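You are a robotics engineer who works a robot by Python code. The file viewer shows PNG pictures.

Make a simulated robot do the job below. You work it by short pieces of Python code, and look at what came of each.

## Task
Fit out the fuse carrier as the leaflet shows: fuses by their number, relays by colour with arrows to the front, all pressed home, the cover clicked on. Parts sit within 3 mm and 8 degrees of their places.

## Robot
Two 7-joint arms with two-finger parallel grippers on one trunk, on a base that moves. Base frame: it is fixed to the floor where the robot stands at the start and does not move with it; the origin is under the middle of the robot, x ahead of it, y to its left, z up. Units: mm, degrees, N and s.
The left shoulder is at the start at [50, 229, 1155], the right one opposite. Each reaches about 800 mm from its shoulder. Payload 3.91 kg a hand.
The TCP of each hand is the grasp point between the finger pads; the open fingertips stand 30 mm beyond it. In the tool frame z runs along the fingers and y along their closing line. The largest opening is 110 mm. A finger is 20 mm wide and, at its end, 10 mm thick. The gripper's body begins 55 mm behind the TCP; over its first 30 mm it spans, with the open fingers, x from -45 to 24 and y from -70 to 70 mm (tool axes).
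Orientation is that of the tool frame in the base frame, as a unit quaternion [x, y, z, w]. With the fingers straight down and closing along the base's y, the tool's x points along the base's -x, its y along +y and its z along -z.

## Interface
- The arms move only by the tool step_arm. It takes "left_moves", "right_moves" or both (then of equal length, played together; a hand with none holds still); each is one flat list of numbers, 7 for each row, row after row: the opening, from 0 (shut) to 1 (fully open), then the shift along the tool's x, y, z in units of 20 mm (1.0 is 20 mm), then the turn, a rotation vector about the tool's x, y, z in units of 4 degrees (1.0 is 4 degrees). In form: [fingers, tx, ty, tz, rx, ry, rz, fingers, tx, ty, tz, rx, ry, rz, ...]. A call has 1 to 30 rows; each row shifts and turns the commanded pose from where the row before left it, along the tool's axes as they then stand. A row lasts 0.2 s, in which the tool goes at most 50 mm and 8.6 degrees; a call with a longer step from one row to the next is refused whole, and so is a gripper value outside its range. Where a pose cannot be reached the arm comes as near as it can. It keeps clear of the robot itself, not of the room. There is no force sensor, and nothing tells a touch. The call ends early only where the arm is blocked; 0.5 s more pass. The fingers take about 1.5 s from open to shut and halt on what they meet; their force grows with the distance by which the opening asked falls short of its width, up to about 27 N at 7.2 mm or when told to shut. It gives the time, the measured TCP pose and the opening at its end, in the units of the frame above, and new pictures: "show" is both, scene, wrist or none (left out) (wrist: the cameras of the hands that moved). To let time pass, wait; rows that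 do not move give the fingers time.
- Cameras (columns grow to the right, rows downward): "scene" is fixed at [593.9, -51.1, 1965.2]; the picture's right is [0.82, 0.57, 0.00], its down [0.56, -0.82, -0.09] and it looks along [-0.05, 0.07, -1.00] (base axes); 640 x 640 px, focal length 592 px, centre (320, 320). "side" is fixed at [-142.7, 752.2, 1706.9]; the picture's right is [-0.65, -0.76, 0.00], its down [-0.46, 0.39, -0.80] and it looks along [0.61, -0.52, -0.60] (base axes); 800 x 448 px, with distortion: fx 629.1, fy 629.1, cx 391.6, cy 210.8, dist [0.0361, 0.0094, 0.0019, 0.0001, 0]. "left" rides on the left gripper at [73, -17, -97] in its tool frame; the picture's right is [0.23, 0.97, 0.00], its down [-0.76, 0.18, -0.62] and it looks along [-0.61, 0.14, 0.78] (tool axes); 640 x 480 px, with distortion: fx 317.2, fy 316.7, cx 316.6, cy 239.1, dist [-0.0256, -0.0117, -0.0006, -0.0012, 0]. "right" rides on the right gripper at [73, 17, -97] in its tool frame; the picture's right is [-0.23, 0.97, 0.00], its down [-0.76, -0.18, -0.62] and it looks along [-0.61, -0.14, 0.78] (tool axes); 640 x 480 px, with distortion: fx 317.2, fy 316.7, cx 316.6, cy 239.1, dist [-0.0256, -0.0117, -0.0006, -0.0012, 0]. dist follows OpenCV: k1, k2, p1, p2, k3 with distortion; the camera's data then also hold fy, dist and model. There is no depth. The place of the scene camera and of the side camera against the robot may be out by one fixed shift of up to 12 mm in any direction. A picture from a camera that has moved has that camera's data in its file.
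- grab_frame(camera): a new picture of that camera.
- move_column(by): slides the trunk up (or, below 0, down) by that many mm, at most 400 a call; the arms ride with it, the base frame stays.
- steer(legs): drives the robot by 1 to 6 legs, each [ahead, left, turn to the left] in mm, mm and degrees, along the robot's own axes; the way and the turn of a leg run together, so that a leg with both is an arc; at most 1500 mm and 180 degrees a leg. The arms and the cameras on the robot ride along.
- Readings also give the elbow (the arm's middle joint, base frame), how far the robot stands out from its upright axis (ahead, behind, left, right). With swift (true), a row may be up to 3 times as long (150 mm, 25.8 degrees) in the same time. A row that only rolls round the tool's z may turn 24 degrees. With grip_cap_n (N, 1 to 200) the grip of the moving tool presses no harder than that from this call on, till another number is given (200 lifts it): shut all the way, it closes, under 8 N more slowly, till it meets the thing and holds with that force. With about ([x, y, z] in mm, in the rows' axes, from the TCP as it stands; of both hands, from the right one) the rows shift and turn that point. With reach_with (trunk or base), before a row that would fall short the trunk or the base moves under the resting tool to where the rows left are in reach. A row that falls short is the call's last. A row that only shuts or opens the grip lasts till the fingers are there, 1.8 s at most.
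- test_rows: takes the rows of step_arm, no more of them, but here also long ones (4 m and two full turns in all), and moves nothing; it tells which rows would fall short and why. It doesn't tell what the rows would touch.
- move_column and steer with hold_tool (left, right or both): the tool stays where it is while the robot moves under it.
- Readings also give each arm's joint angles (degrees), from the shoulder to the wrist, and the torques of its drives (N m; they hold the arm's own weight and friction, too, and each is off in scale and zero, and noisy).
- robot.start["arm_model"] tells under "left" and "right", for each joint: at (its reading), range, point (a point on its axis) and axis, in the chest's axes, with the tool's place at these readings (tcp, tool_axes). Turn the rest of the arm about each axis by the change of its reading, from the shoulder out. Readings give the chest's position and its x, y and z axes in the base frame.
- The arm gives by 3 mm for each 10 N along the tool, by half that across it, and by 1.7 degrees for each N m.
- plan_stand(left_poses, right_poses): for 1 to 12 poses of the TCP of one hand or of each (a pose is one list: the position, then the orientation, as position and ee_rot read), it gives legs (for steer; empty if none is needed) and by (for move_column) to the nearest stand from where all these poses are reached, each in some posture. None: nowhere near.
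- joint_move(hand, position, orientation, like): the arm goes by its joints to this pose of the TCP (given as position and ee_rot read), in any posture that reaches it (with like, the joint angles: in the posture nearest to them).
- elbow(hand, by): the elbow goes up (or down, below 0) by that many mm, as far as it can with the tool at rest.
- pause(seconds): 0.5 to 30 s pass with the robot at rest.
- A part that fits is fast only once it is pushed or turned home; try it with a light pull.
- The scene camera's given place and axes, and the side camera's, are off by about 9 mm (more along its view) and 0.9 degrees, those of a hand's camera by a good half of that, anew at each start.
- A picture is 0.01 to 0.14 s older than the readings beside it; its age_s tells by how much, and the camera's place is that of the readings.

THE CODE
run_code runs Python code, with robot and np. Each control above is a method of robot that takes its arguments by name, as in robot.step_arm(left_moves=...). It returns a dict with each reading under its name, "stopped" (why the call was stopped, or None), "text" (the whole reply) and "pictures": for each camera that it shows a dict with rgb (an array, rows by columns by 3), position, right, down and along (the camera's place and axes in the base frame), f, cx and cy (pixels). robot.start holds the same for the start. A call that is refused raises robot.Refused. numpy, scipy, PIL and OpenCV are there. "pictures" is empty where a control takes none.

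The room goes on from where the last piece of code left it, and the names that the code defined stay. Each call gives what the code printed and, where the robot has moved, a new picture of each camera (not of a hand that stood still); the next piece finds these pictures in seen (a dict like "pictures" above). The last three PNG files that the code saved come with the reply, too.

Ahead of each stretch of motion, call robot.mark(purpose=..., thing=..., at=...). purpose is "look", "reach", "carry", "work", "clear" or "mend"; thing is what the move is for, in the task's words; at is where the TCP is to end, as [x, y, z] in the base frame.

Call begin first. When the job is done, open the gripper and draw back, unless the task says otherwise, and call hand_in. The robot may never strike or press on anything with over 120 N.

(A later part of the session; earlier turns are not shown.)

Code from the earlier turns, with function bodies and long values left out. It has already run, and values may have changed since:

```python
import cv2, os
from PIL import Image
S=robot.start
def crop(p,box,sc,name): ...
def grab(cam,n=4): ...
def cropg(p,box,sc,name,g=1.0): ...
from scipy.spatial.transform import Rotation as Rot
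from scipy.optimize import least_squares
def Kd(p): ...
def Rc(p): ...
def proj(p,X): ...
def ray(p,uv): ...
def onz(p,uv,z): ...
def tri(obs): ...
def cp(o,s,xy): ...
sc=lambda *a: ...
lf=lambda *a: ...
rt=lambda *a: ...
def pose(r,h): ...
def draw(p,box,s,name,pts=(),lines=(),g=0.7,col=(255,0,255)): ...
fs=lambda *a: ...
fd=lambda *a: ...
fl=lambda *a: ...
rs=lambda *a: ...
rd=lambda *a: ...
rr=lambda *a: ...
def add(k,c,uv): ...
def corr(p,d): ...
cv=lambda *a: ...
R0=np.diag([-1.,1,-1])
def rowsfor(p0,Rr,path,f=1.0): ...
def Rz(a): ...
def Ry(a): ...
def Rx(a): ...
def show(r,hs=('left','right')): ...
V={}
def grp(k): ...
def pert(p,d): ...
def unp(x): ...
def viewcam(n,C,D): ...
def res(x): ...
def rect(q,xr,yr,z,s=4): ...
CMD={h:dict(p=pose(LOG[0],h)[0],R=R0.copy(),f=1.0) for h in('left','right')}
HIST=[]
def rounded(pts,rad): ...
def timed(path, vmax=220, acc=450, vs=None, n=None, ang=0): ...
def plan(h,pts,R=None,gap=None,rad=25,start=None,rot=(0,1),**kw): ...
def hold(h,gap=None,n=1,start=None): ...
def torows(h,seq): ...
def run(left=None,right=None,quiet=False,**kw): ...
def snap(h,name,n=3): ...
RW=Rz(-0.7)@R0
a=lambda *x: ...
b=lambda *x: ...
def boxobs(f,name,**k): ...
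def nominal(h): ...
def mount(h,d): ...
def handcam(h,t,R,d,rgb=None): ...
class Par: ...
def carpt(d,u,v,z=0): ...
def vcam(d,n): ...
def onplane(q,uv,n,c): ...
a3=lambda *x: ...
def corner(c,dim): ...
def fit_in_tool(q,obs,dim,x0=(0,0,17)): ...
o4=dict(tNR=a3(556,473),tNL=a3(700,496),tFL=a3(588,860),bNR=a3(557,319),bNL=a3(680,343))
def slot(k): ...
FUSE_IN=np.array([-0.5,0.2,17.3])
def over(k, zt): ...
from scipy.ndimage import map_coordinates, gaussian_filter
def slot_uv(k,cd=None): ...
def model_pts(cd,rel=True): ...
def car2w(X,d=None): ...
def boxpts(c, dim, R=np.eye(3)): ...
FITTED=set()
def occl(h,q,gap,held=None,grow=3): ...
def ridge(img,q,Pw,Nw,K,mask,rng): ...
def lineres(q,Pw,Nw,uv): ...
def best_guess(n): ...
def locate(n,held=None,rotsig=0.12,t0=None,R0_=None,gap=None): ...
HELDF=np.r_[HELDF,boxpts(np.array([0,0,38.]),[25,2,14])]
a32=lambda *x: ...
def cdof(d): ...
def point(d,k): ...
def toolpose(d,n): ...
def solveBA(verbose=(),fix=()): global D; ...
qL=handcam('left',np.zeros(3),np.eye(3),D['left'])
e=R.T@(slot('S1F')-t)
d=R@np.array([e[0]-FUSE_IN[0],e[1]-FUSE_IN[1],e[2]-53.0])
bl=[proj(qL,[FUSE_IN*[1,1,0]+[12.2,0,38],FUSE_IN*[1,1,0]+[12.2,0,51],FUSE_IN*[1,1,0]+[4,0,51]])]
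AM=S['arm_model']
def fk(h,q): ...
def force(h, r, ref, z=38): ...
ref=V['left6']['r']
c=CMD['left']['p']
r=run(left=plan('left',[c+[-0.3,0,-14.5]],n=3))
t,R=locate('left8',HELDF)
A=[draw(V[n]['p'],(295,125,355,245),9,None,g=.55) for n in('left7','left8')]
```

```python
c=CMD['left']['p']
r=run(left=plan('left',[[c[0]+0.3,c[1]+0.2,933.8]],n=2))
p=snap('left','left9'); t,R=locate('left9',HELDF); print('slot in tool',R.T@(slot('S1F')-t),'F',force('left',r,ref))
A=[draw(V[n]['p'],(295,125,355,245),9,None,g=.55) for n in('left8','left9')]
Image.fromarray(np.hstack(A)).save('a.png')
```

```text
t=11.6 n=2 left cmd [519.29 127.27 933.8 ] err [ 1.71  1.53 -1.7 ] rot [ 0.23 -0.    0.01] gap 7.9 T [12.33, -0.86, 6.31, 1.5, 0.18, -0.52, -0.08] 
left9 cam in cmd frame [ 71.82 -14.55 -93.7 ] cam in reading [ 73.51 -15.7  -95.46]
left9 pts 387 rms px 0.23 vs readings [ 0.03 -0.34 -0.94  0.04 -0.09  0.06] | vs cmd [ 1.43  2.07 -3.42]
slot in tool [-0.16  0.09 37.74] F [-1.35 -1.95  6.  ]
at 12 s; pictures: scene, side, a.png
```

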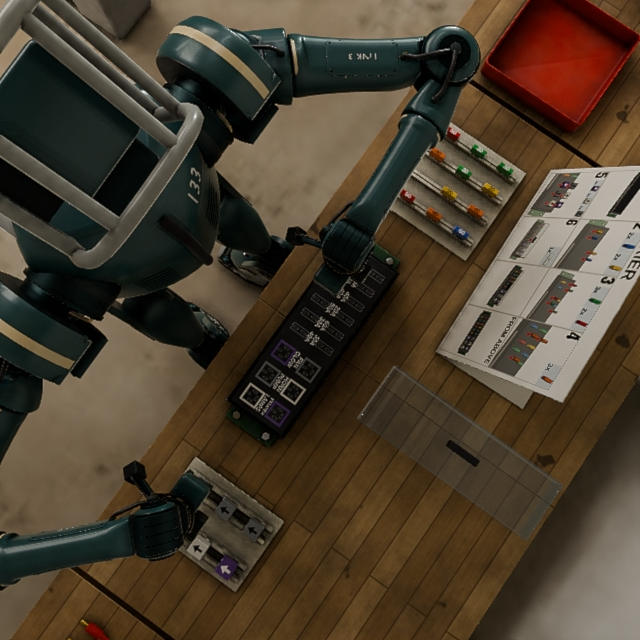

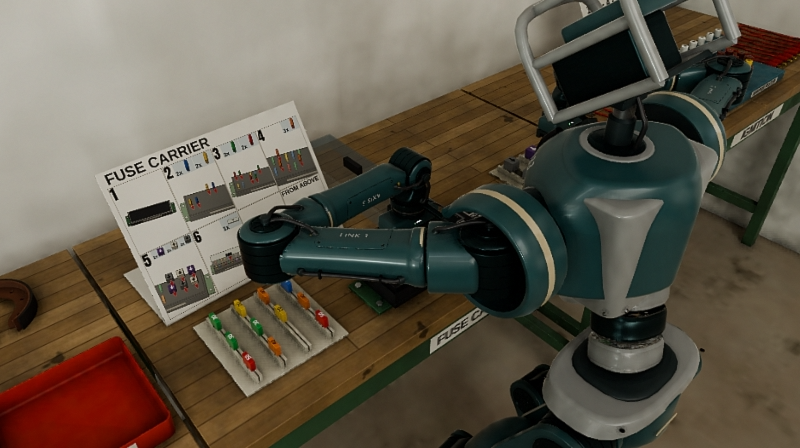

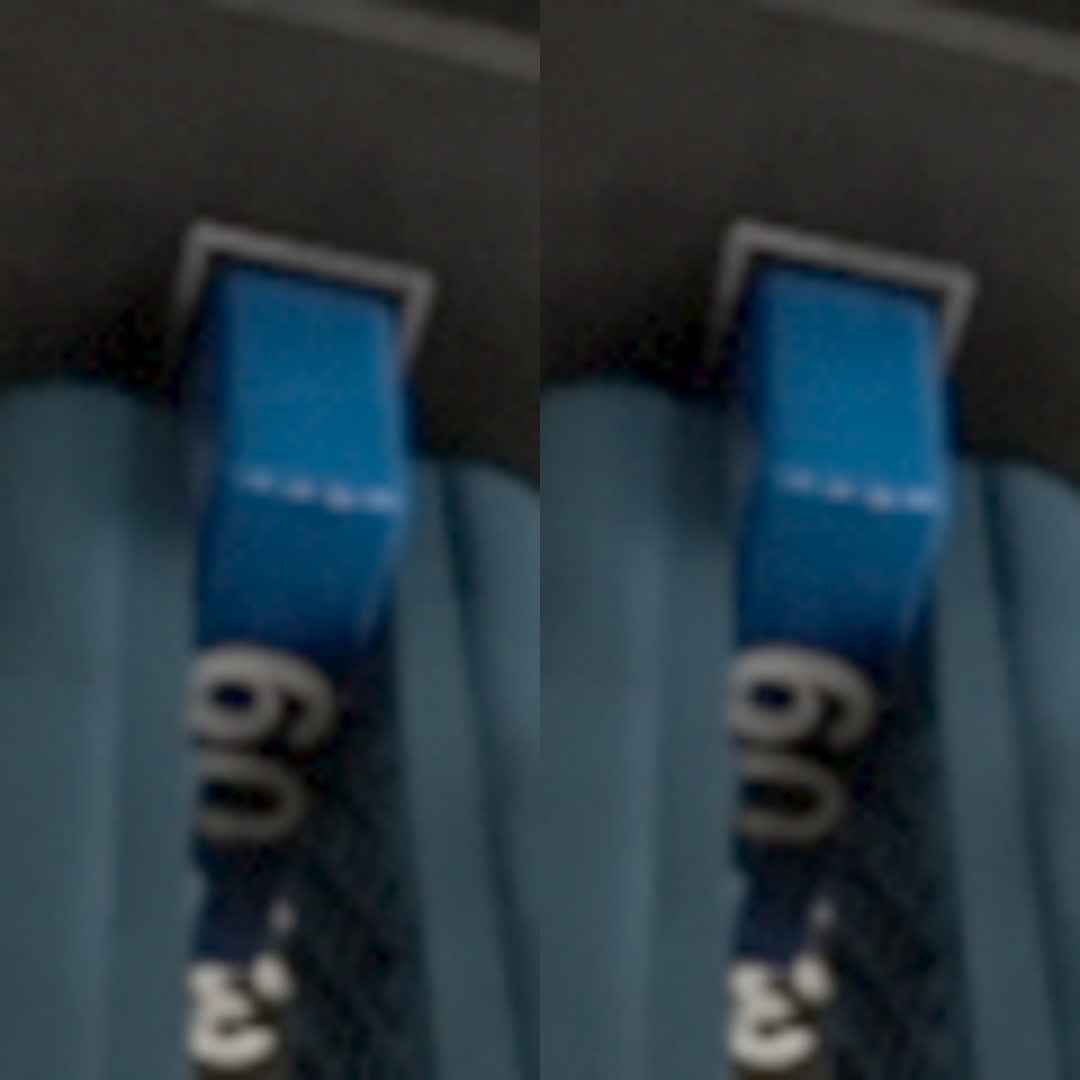

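```python
FITTED.add('S1F')
def fingermask(h,gap,grow=2):
    m=np.zeros((480,640),np.uint8); qt=handcam(h,np.zeros(3),np.eye(3),D[h])
    for s in(-1,1):
        for c,dm in(([0,s*(gap/2+5.2),0],[19.6,9.6,30]),([0,s*(gap/2+7),-45],[20,14,47])):
            cv2.fillConvexPoly(m,cv2.convexHull(np.round(proj(qt,boxpts(np.array(c),dm))).astype(np.int32)),1)
    cv2.fillConvexPoly(m,np.array([[0,250],[85,258],[550,325],[640,335],[640,480],[0,480]] if h=='left' else [[0,368],[72,358],[640,274],[640,480],[0,480]],np.int32),1)
    return cv2.dilate(m,np.ones((2*grow+1,2*grow+1),np.uint8))
SG=np.array([[sx,sy,sz] for sx in(-.5,.5) for sy in(-.5,.5) for sz in(0,1)])
def boxin(x,dim,U): return x[:3]+(U*dim)@Rot.from_rotvec(np.radians(x[3:6])).as_matrix().T
def fitbox(n,dim,x0,zsig=0.45,rs=(.5,.5,.8),gripped=False,rngs=(7,3,1.6),free=False):
    # x: centre of the top face in the tool frame, and a small turn
    v=V[n]; h=v['cam']; qt=handcam(h,np.zeros(3),np.eye(3),D[h]); img=gaussian_filter(v['p']['rgb'].astype(float),(0.6,0.6,0))
    x=np.r_[x0,0,0,0.]; dim=np.array(dim,float); gap=v['r'][h+'_finger_gap']; fm=fingermask(h,gap)
    for rng in rngs:
        uv=proj(qt,boxin(x,dim,SG)); hull=cv2.convexHull(uv.astype(np.float32),returnPoints=False).ravel()
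        U=[];T=[];OB=[]
        for i,j in zip(hull,np.roll(hull,-1)):
            L=np.linalg.norm(uv[j]-uv[i]); m=max(3,int(L/3)); tg=(uv[j]-uv[i])/L; nn=np.array([tg[1],-tg[0]])
            if nn@(uv[i]-uv.mean(0))<0: nn=-nn
            for w in np.linspace(.2,.8,m):
                u3=SG[i]*(1-w)+SG[j]*w; X=boxin(x,dim,u3[None])[0]; c=proj(qt,X)[0]
                if fm[int(c[1]),int(c[0])] and not(gripped and X[0]>11): continue
                tt=np.arange(-rng-1,rng+1.01,.2)
                pr=np.stack([np.mean([map_coordinates(img[...,ch],(c+np.outer(tt,nn)+tg*a)[:,::-1].T,order=1) for a in(-1,0,1)],0) for ch in range(3)],1)
                gr=np.linalg.norm(pr[10:]-pr[:-10],axis=1)*np.exp(-0.5*(tt[5:-5]/(1.5*rng))**2); k=np.argmax(gr)
                if 0<k<len(gr)-1 and gr[k]>10:
                    dk=0.5*(gr[k-1]-gr[k+1])/(gr[k-1]-2*gr[k]+gr[k+1]-1e-9)
                    U.append(u3);T.append(nn);OB.append(c+nn*(tt[5+k]+.2*dk))
        U,T,OB=map(np.array,(U,T,OB))
        f=lambda y:np.r_[np.sum((proj(qt,boxin(y,y[6:9] if free else dim,U))-OB)*T,1)/0.7,y[3:6]/rs,(y[2]-x0[2])/zsig,(y[:2]-x0[:2])/3]
        s=least_squares(f,np.r_[x[:6],dim] if free else x,loss='soft_l1'); x=s.x[:6]
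        if free: dim=s.x[6:]
    v['box']=(x,dim,OB)
    print(n,'box',x,dim if free else '','n',len(U),'rms %.2f'%(0.7*np.sqrt(np.mean(s.fun[:len(U)]**2))))
    return x
def boxpic(n,box=(285,120,375,250),s=6):
    v=V[n]; x,dim,OB=v['box']; qt=handcam(v['cam'],np.zeros(3),np.eye(3),D[v['cam']]); uv=proj(qt,boxin(x,dim,SG))
    return draw(v['p'],box,s,None,pts=uv,g=.7,col=(255,0,255))
for n in('left2','left3'):
    t,R=toolpose(D,n); e=R.T@(point(D,'f10')-t); print(e); fitbox(n,[29,8.8,21],e,free=True,zsig=.1)
FD=np.array([29.0,8.8,21.0])
for n in('left2','left3'):
    t,R=toolpose(D,n); e=R.T@(point(D,'f10')-t); fitbox(n,FD,e+[1.5,-1.5,0])
fitbox('left4',FD,np.array([0,0,17.]),gripped=True); fitbox('left9',FD,np.array([0,0,17.]),gripped=True,rngs=(3,1.6))
Image.fromarray(np.hstack([boxpic(n) for n in('left2','left3','left4')])).save('a.png')
```

```text
[-0.66  2.53 43.11]
left2 box [ 0.21  3.09 43.11  0.04  0.02  0.46] [29.85  6.42 16.57] n 45 rms 0.48
[-0.25 -1.61 16.56]
left3 box [-0.16 -1.91 16.56  0.28 -0.01  0.16] [28.    8.31 21.26] n 57 rms 0.50
left2 box [-1.13  2.35 44.37 -0.54 -0.15 -0.34]  n 51 rms 0.45
left3 box [-1.29 -1.75 18.44 -0.18 -0.04 -0.37]  n 57 rms 0.44
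left4 box [-0.64  0.16 16.98  0.19 -0.07  0.06]  n 14 rms 0.46
left9 box [ 0.56 -0.16 17.01 -0.02  0.01 -0.01]  n 13 rms 0.16
at 12 s; pictures: a.png
```

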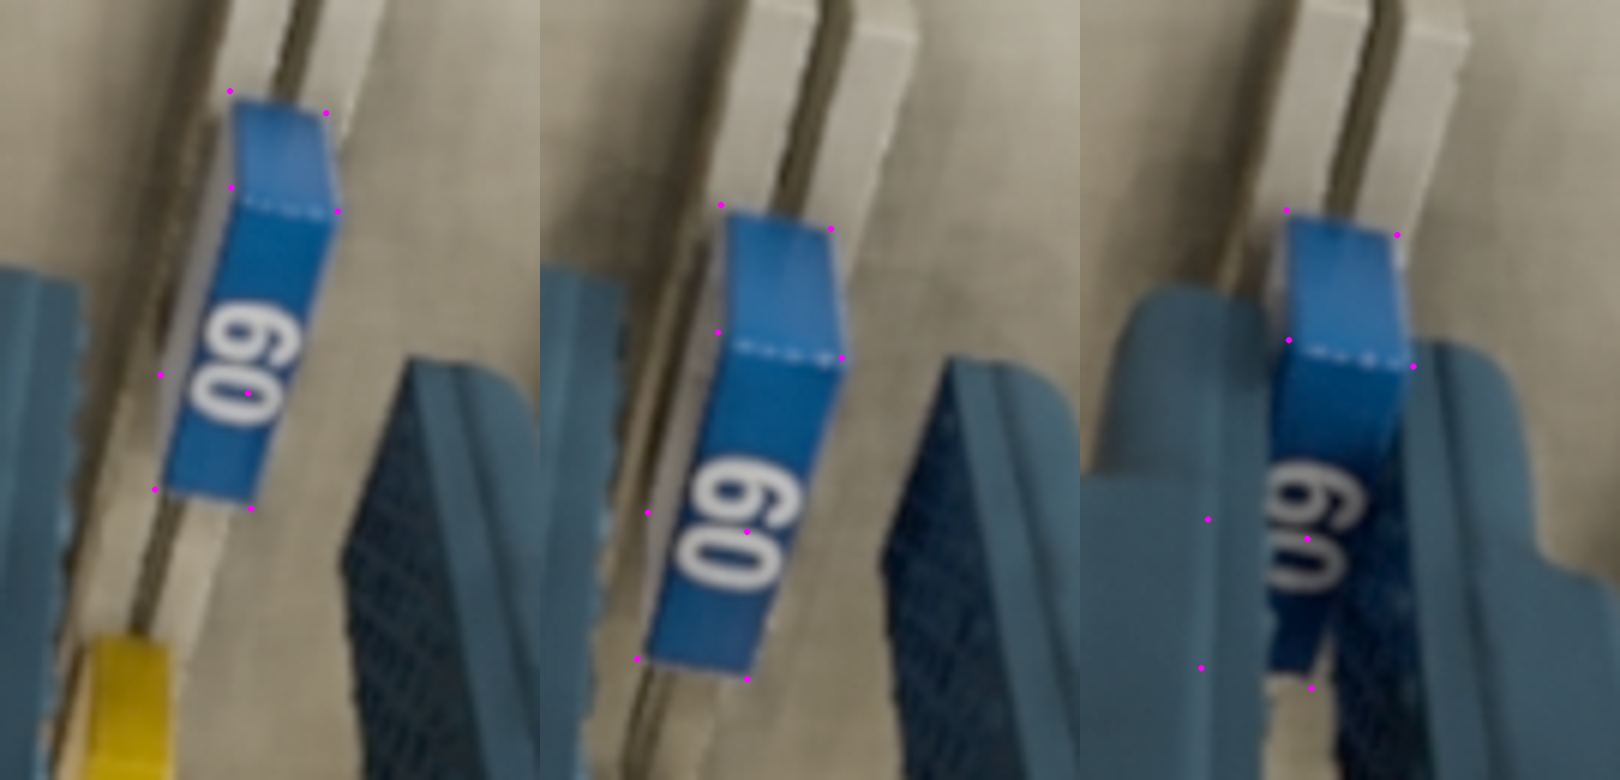

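```python
import inspect
FD=np.array([28.2,8.2,20.8])
EDG=[(0,2),(0,4),(2,6),(5,7),(4,5),(6,7)]  # far top, two top sides, near bottom, two near uprights
def fitbox(n,dim,x0,zsig=0.45,rs=(.4,.4,.7),gripped=False,rngs=(7,3,1.6),free=False,edges=EDG):
    v=V[n]; h=v['cam']; qt=handcam(h,np.zeros(3),np.eye(3),D[h]); img=gaussian_filter(v['p']['rgb'].astype(float),(0.6,0.6,0))
    x=np.r_[x0,0,0,0.]; dim=np.array(dim,float); gap=v['r'][h+'_finger_gap']; fm=fingermask(h,gap,1)
    for rng in rngs:
        uv=proj(qt,boxin(x,dim,SG)); U=[];T=[];OB=[];W=[]
        for i,j in edges:
            L=np.linalg.norm(uv[j]-uv[i]); m=max(6,int(L/5)); tg=(uv[j]-uv[i])/L; nn=np.array([tg[1],-tg[0]])
            for w in np.linspace(.22,.78,m):
                u3=SG[i]*(1-w)+SG[j]*w; X=boxin(x,dim,u3[None])[0]; c=proj(qt,X)[0]
                if fm[int(c[1]),int(c[0])] and not X[0]>11: continue
                if gripped and (i,j) in((0,4),(2,6)): continue
                tt=np.arange(-rng-1,rng+1.01,.2)
                pr=np.stack([np.mean([map_coordinates(img[...,ch],(c+np.outer(tt,nn)+tg*a)[:,::-1].T,order=1) for a in(-1,0,1)],0) for ch in range(3)],1)
                gr=np.linalg.norm(pr[10:]-pr[:-10],axis=1)*np.exp(-0.5*(tt[5:-5]/(1.5*rng))**2); k=np.argmax(gr)
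                if 0<k<len(gr)-1 and gr[k]>10:
                    dk=0.5*(gr[k-1]-gr[k+1])/(gr[k-1]-2*gr[k]+gr[k+1]-1e-9)
                    U.append(u3);T.append(nn);OB.append(c+nn*(tt[5+k]+.2*dk))
        U,T,OB=map(np.array,(U,T,OB))
        f=lambda y:np.r_[np.sum((proj(qt,boxin(y,y[6:9] if free else dim,U))-OB)*T,1)/0.8,y[3:6]/rs,(y[2]-x0[2])/zsig,(y[:2]-x0[:2])/3]
        s=least_squares(f,np.r_[x[:6],dim] if free else x,loss='soft_l1'); x=s.x[:6]
        if free: dim=s.x[6:]
    v['box']=(x,dim,OB)
    print(n,'box',x,dim if free else '','n',len(U),'rms %.2f'%(0.8*np.sqrt(np.mean(s.fun[:len(U)]**2))))
    return x
for n in('left2','left3'):
    t,R=toolpose(D,n); e=R.T@(point(D,'f10')-t); print(e); fitbox(n,FD,e+[1,-1,0])
fitbox('left4',FD,np.array([0,0,17.]),gripped=True,rngs=(3,1.6))
CNT={'left':10,'right':3}
def shot(h,n=2):
    name=h+str(CNT[h]); CNT[h]+=1
    p=grab(h,n); V[name]=dict(cam=h,p=p,obs={},cmd=dict(CMD[h]),r=HIST[-1]['r']); return name
FL=lambda a:[round(float(x),1) for x in a]
BIAS={'left_tray':np.array([-0.8,0.9,0.6]),'left_car':np.array([1.2,2.3,-1.4])}
NAME={'f10':'blue 60 A fuse','f02':'blue 60 A fuse','f11':'yellow 20 A fuse','f22':'yellow 20 A fuse','f21':'green 30 A fuse','f31':'green 30 A fuse','f32':'green 30 A fuse','f00':'red 50 A fuse','f30':'red 50 A fuse','f01':'orange 40 A fuse','f12':'orange 40 A fuse','f20':'orange 40 A fuse'}
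def release(h,gap,thing):
    robot.mark(purpose='clear',thing=thing,at=FL(CMD[h]['p']))
    return run(**{h:hold(h,gap=gap)},quiet=True)
def reach_fuse(k):
    h='left'; T=point(D,k); hv=T+[0,0,36]-BIAS['left_tray']; c=CMD[h]['p']
    robot.mark(purpose='reach',thing=NAME[k],at=FL(T+[0,0,17]))
    r=run(left=plan(h,[[c[0],c[1],975],[hv[0],hv[1],975],hv],rad=[(22,50),(70,48)],vs=((12,90),(8,45))))
    n=shot(h); t,R=best_guess(n); e=R.T@(T-t); print('expected',e,'readings-cmd',t-CMD[h]['p'])
    x=fitbox(n,FD,e); print('actual-cmd',T-R@x[:3]-CMD[h]['p']); return n,x
def grip_fuse(k,x):
    h='left'; T=point(D,k); g=CMD[h]['p']+CMD[h]['R']@(x[:3]-[-0.1,0.1,17])
    r=run(left=plan(h,[g+[0,0,10],g],rad=6,vmax=70))
    n=shot(h); t,R=best_guess(n); e=R.T@(T-t); x=fitbox(n,FD,np.r_[0,0,0.5*(e[2]+17)],rngs=(5,3,1.6)); print('expected',e,'actual-cmd',T-R@x[:3]-CMD[h]['p'])
    r=run(left=hold(h,gap=0)); n2=shot(h)
    x2=fitbox(n2,FD,np.r_[x[0],0,x[2]],gripped=True,rngs=(3,1.6),zsig=0.15)
    assert 6.5<r['left_finger_gap']<10
    return n,n2,x2
release('left',22,NAME['f10'])
n0,x=reach_fuse('f02')
Image.fromarray(boxpic(n0,(240,90,420,260))).save('a.png')
```

```text
[-0.66  2.53 43.11]
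left2 box [-0.51  2.35 43.11  0.1   0.02 -0.13]  n 42 rms 0.50
[-0.25 -1.61 16.56]
left3 box [-0.1  -1.87 16.59 -0.06 -0.01  0.26]  n 43 rms 0.53
left4 box [-0.15  0.14 16.94  0.14 -0.05 -0.11]  n 18 rms 0.51
t=14.6 n=10 left cmd [661.55 320.84 914.7 ] err [ 0.35  1.76 -0.2 ] rot [0.   0.   0.13] gap 21.9 T [12.25, 1.09, 5.83, 0.69, -0.09, -0.07, -0.1] 
expected [ 0.83 -1.96 35.63] readings-cmd [0.08 2.79 0.23]
left10 box [ 1.22 -0.9  35.69  0.08 -0.01 -0.32]  n 43 rms 0.55
actual-cmd [0.46 1.73 0.29]
at 15 s; pictures: scene, left, side, a.png
```

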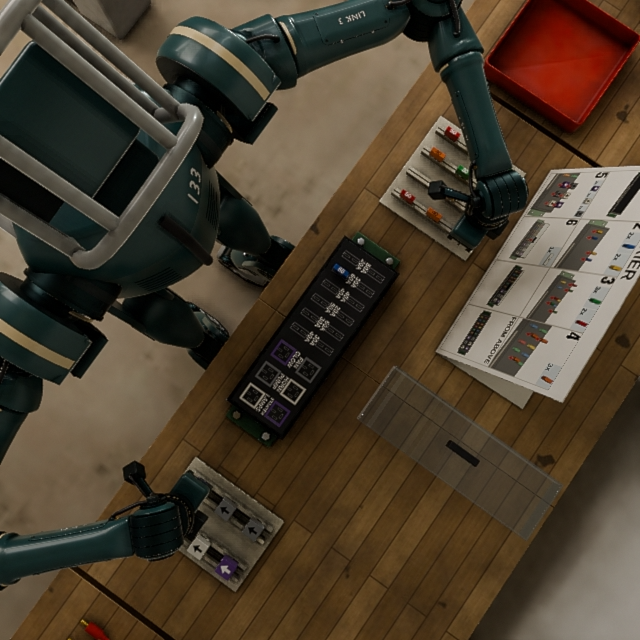

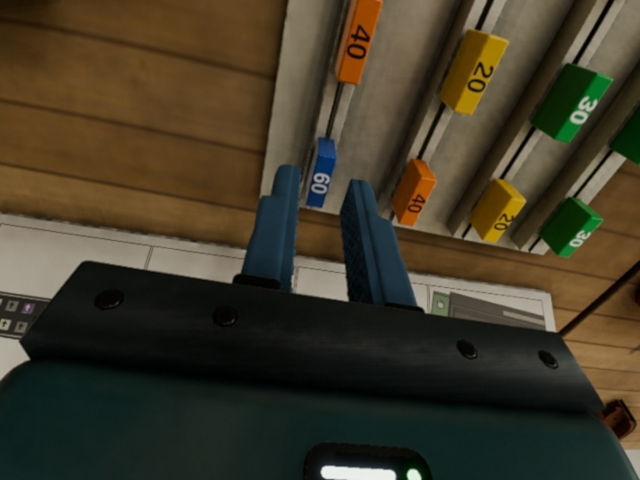

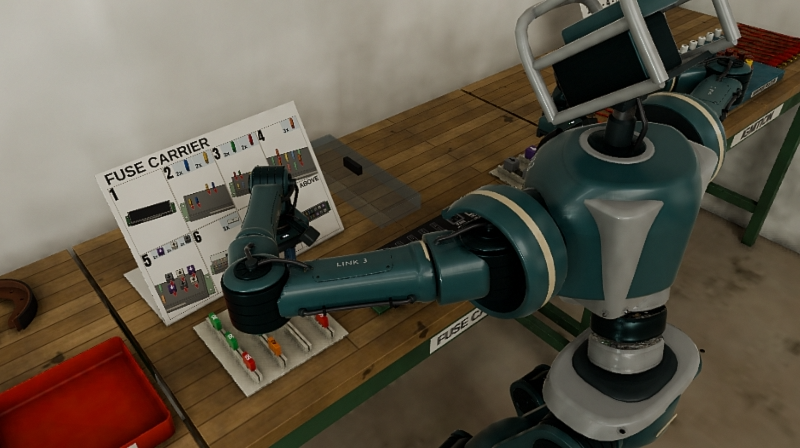

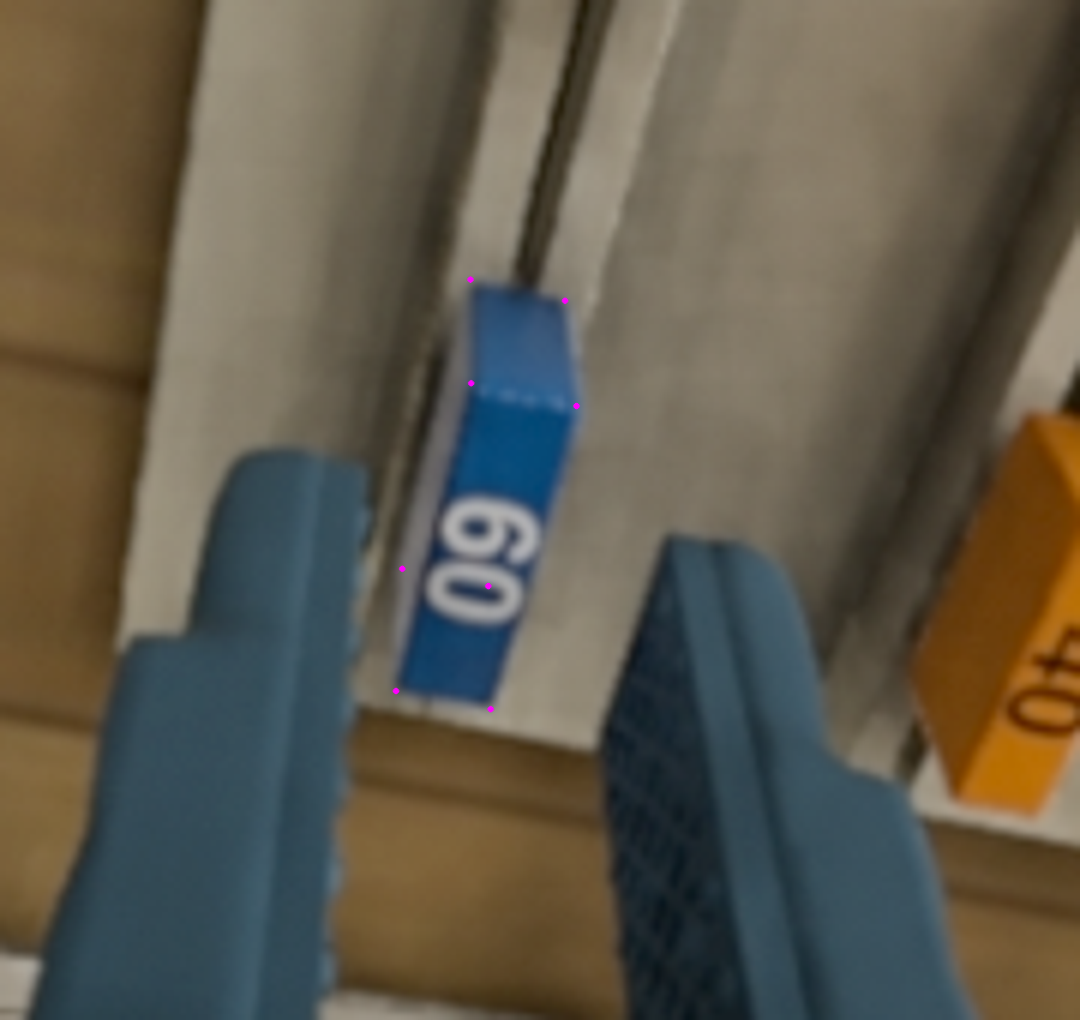

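```python
def held_fuse(x): return np.r_[boxpts(np.array([x[0],0,x[2]]),[30,10,22]),boxpts(np.array([x[0],0,38.]),[25,2,14])]
def carry_fuse(k,sk,xin,zc=982):
    h='left'; c=CMD[h]['p']; home=xin[2]+20.75
    hv=slot(sk)-RW@np.array([xin[0],0.08,0])+[0,0,home+13.3+4.5]-BIAS['left_car']
    robot.mark(purpose='carry',thing=NAME[k],at=FL(slot(sk)+[0,0,home]))
    r=run(left=plan(h,[[c[0],c[1],zc],[hv[0],hv[1],zc],hv],rad=[(62,50),(40,16)],vs=((15,90),(8,40))))
    return look_slot(h,sk,xin)
def look_slot(h,sk,xin,held=None):
    n=shot(h); t,R=locate(n,held_fuse(xin) if held is None else held); e=R.T@(slot(sk)-t); print('   slot in tool',e,'yaw',np.degrees(Rot.from_matrix(R@(Rz(D['car'][2])@R0).T).as_rotvec())); return n,e
n1,n2,xin=grip_fuse('f02',x)
n3,e=carry_fuse('f02','S4B',xin)
Image.fromarray(np.hstack([boxpic(n1),boxpic(n2),draw(V[n3]['p'],(285,120,375,250),6,None,g=.6)])).save('a.png')
```

```text
t=15.4 n=2 left cmd [660.21 319.85 896.01] err [-0.51  1.05 -0.01] rot [0.   0.   0.13] gap 21.9 T [12.19, 0.74, 5.87, 0.63, -0.04, -0.05, -0.08] 
left11 box [-0.38  0.23 16.62  0.2   0.02 -0.73]  n 43 rms 0.66
expected [-1.07  0.26 16.52] actual-cmd [ 0.17  1.64 -0.09]
t=16.2 n=1 left cmd [660.21 319.85 896.01] err [0.39 1.35 1.09] rot [0.   0.   0.13] gap 8.0 T [12.57, 1.26, 5.89, 0.43, -0.02, -0.02, -0.13] 
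left12 box [ 0.16 -0.19 16.62  0.1  -0.02  0.01]  n 18 rms 0.38
t=19.1 n=12 left cmd [572.87  30.46 949.21] err [ 0.43 -0.86 -0.31] rot [0.   0.   0.13] gap 8.0 T [14.3, 0.11, 5.9, 0.53, 0.07, 0.03, -0.17] 
left13 pts 478 rms px 0.24 vs readings [ 0.43 -0.75 -0.52  0.04 -0.07 -0.04] | vs cmd [-0.38 -0.57 -0.61]
   slot in tool [-1.38  2.85 55.96] yaw [ 0.12 -0.02  0.1 ]
at 19 s; pictures: scene, left, side, a.png
```

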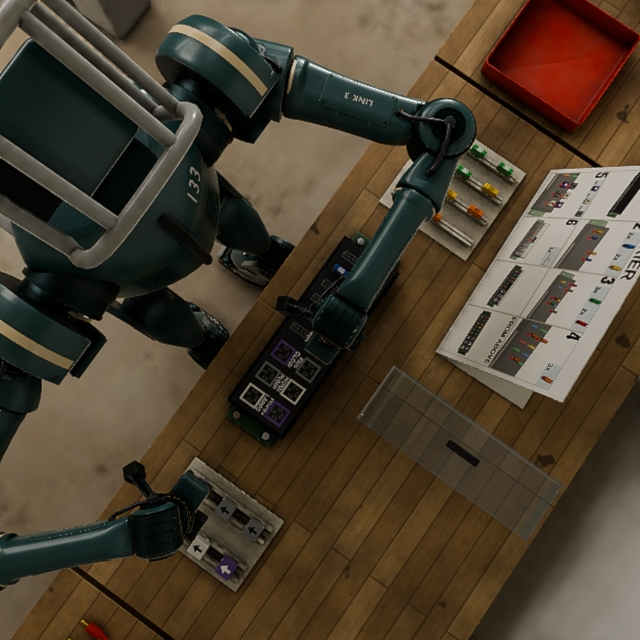

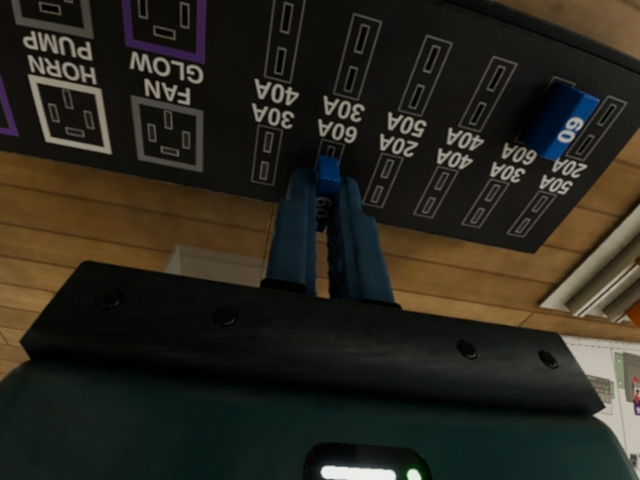

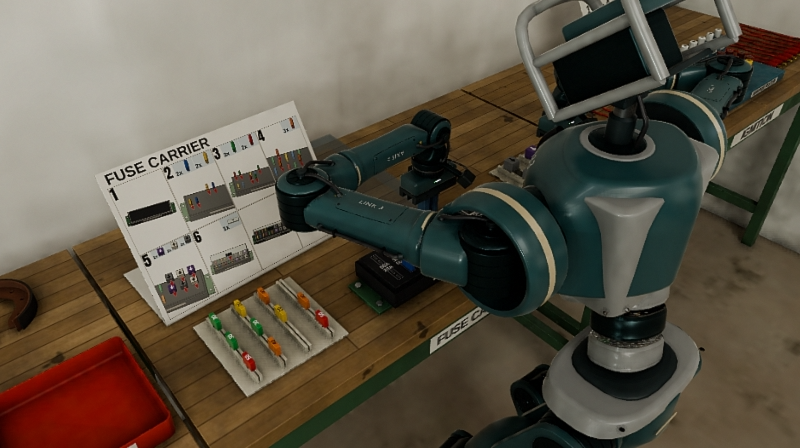

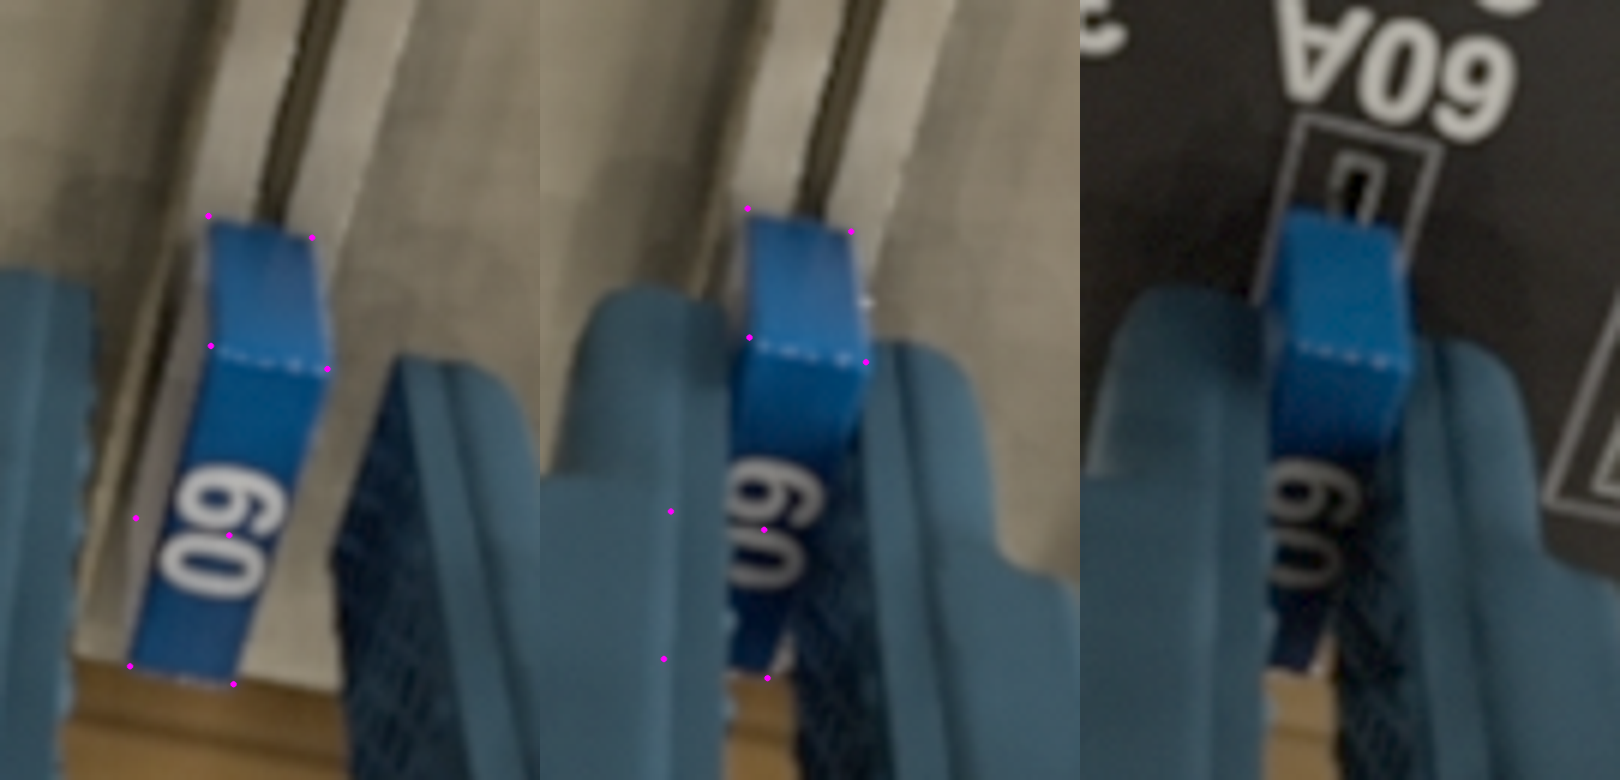

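```python
SEAT={}
def seat(h,sk,xin,e,thing,H=20.75,pin=13.3,y0=0.08,held=None,press=6.0,pull=2.0,tol=0.65):
    home=xin[2]+H; tgt=np.array([xin[0],y0]); ns=[]
    R=CMD[h]['R']
    d=R@np.r_[e[:2]-tgt,e[2]-(home+pin+1.8)]
    run(**{h:plan(h,[CMD[h]['p']+d],n=2)}); n,e=look_slot(h,sk,xin,held); ns.append(n); ref=V[n]['r']
    bz=V[n]['tool'][0][2]-CMD[h]['p'][2]
    robot.mark(purpose='work',thing=thing,at=FL(slot(sk)+[0,0,home]))
    err=e[:2]-tgt; c=CMD[h]['p']; lat=R@np.r_[err,0]; zhome=D['zc'][0]+home-bz
    if np.abs(err).max()>tol:
        run(**{h:plan(h,[c+lat+[0,0,-0.8],c+lat+[0,0,-(e[2]-(home+pin-4.5))]],rad=0.5,n=3)}); n,e=look_slot(h,sk,xin,held); ns.append(n)
        print('   F',force(h,V[n]['r'],ref))
        if e[2]>home+pin-2.0: print('NOT ENTERED'); return ns,False
        c=CMD[h]['p']; seq=plan(h,[[c[0],c[1],zhome-press]],n=3)
    else:
        seq=plan(h,[c+lat+[0,0,-1],np.r_[(c+lat)[:2],zhome-press]],rad=0.5,n=5)
    run(**{h:seq}); n,e1=look_slot(h,sk,xin,held); ns.append(n); F1=force(h,V[n]['r'],ref); print('   pressed F',F1,'depth left %.2f'%(e1[2]-home))
    if e1[2]>home+1.0: print('NOT HOME'); return ns,False
    c=CMD[h]['p']; zact=V[n]['tool'][0][2]
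    run(**{h:plan(h,[[c[0],c[1],zact-bz+pull]],n=2)}); n,e2=look_slot(h,sk,xin,held); ns.append(n); F2=force(h,V[n]['r'],ref)
    print('   pulled F',F2,'rise %.2f'%(e2[2]-e1[2]))
    ok=e2[2]-e1[2]<0.4
    SEAT[sk]=dict(e1=e1,e2=e2,F1=F1,F2=F2,ok=ok,xin=xin)
    if ok: FITTED.add(sk)
    return ns,ok
def montage(ns,name='a.png',box=(285,120,375,250),s=3.5): Image.fromarray(np.hstack([draw(V[n]['p'],box,s,None,g=.6) for n in ns])).save(name)
ns,ok=seat('left','S4B',xin,e,NAME['f02']); print(ok); montage(ns,s=4.5)
```

```text
t=19.8 n=2 left cmd [574.43  33.2  945.72] err [-0.43  0.5   0.08] rot [0.   0.   0.13] gap 8.0 T [13.45, -0.16, 5.67, 0.22, 0.0, -0.04, -0.17] 
left14 pts 471 rms px 0.23 vs readings [ 0.93 -1.26 -0.1   0.06 -0.04 -0.05] | vs cmd [ 0.34 -0.43 -0.53]
   slot in tool [ 0.87 -0.05 52.55] yaw [ 0.12 -0.02  0.08]
t=20.7 n=3 left cmd [573.71  33.08 939.34] err [ 0.59 -0.98  1.06] rot [-0.11  0.12  0.01] gap 8.0 T [12.7, -0.12, 4.7, -0.58, -0.41, 0.28, -0.17] 
left15 pts 460 rms px 0.24 vs readings [ 0.22  0.14 -0.21  0.08 -0.07 -0.02] | vs cmd [ 0.05 -0.22  1.14]
   slot in tool [-0.23  0.01 47.84] yaw [-0.03  0.1   0.03]
   F [ 1.63  1.17 -3.18]
t=21.5 n=3 left cmd [573.71  33.08 924.54] err [-0.71  0.62  6.66] rot [-0.34  0.    0.01] gap 8.0 T [8.72, 0.86, 0.61, -1.34, -0.86, 0.33, -0.16] 
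left16 pts 440 rms px 0.25 vs readings [-0.2  -0.81 -0.24  0.04 -0.05 -0.02] | vs cmd [-0.08 -0.05  6.38]
   slot in tool [-0.27  0.   38.28] yaw [-0.28 -0.01 -0.02]
   pressed F [  3.44   1.48 -16.92] depth left 0.91
t=22.1 n=2 left cmd [573.71  33.08 933.45] err [-0.61  0.62 -2.15] rot [-0.11  0.23  0.01] gap 8.0 T [16.29, 2.17, 6.58, -0.09, -0.32, 1.08, -0.14] 
left17 pts 440 rms px 0.26 vs readings [ 0.65 -0.71 -0.89 -0.08 -0.13 -0.  ] | vs cmd [ 0.02 -0.08 -2.5 ]
   slot in tool [-0.24 -0.01 38.32] yaw [-0.22  0.09 -0.02]
   pulled F [1.22 5.26 6.76] rise 0.03
True
at 22 s; pictures: scene, left, side, a.png
```

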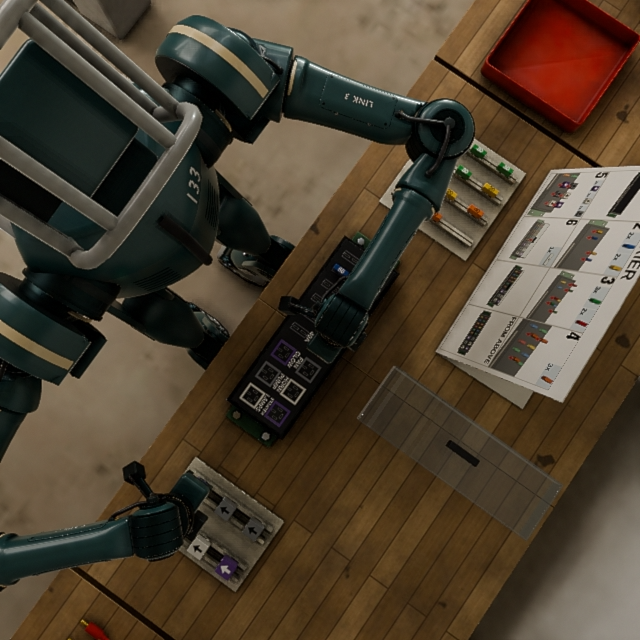

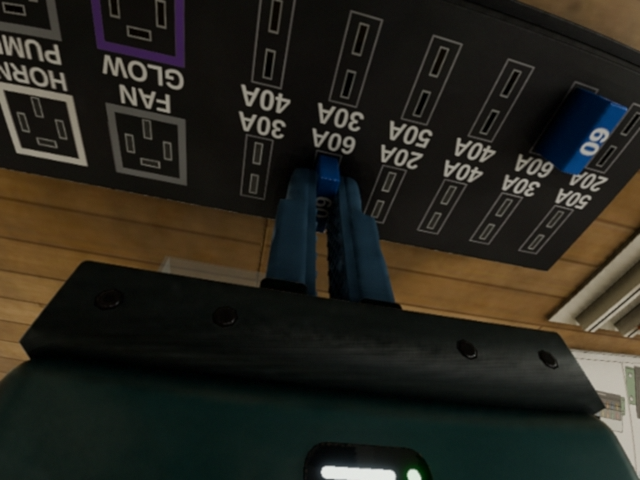

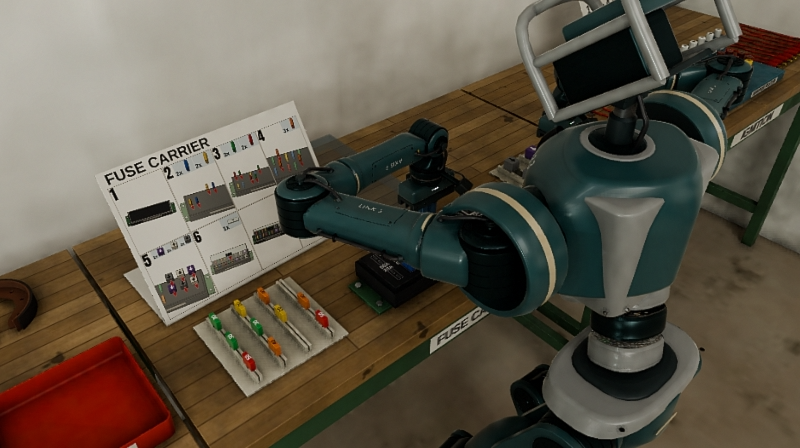

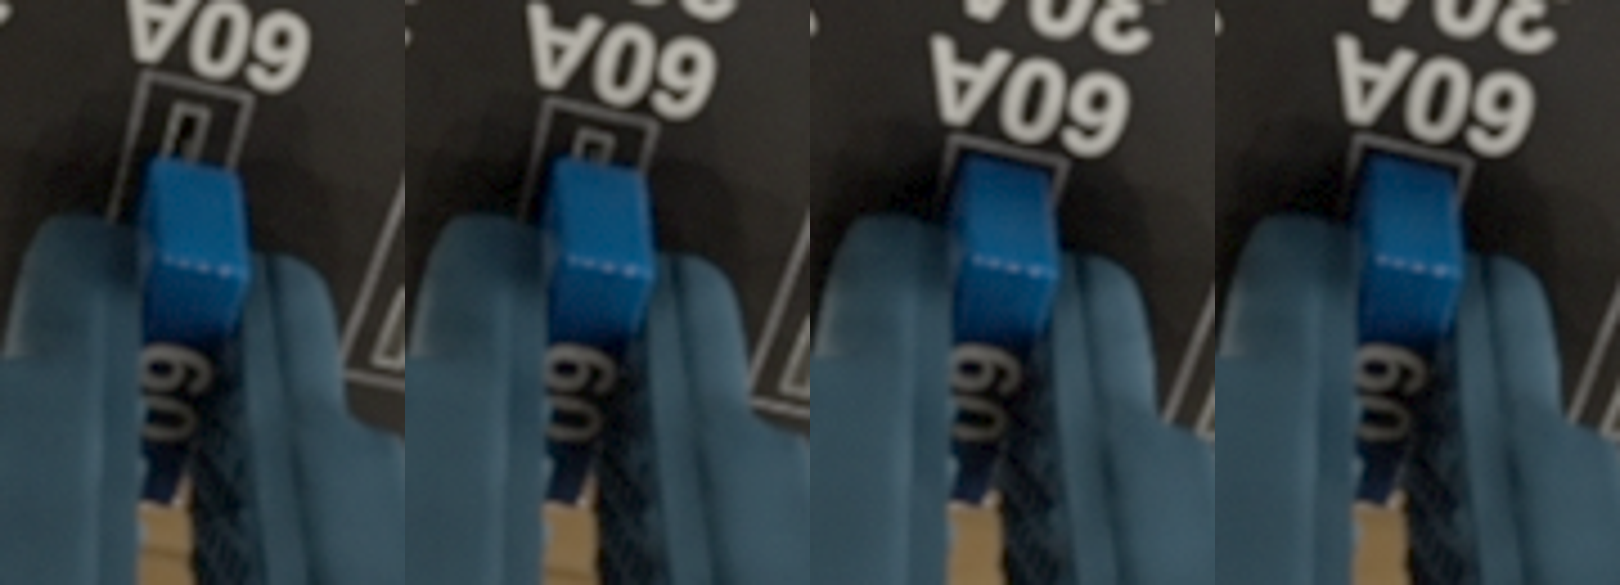

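```python
montage(['left9',ns[-1]],box=(305,140,350,200),s=14)
v=V[ns[-1]]; q=v['q']
X=car2w(boxpts(slot_uv('S1F'),[28.6,8.5,20.9])); uv=proj(q,X)
draw(v['p'],(510,65,640,195),8,'b.png',pts=uv,g=.6)
```

```text
at 22 s; pictures: a.png, b.png
```

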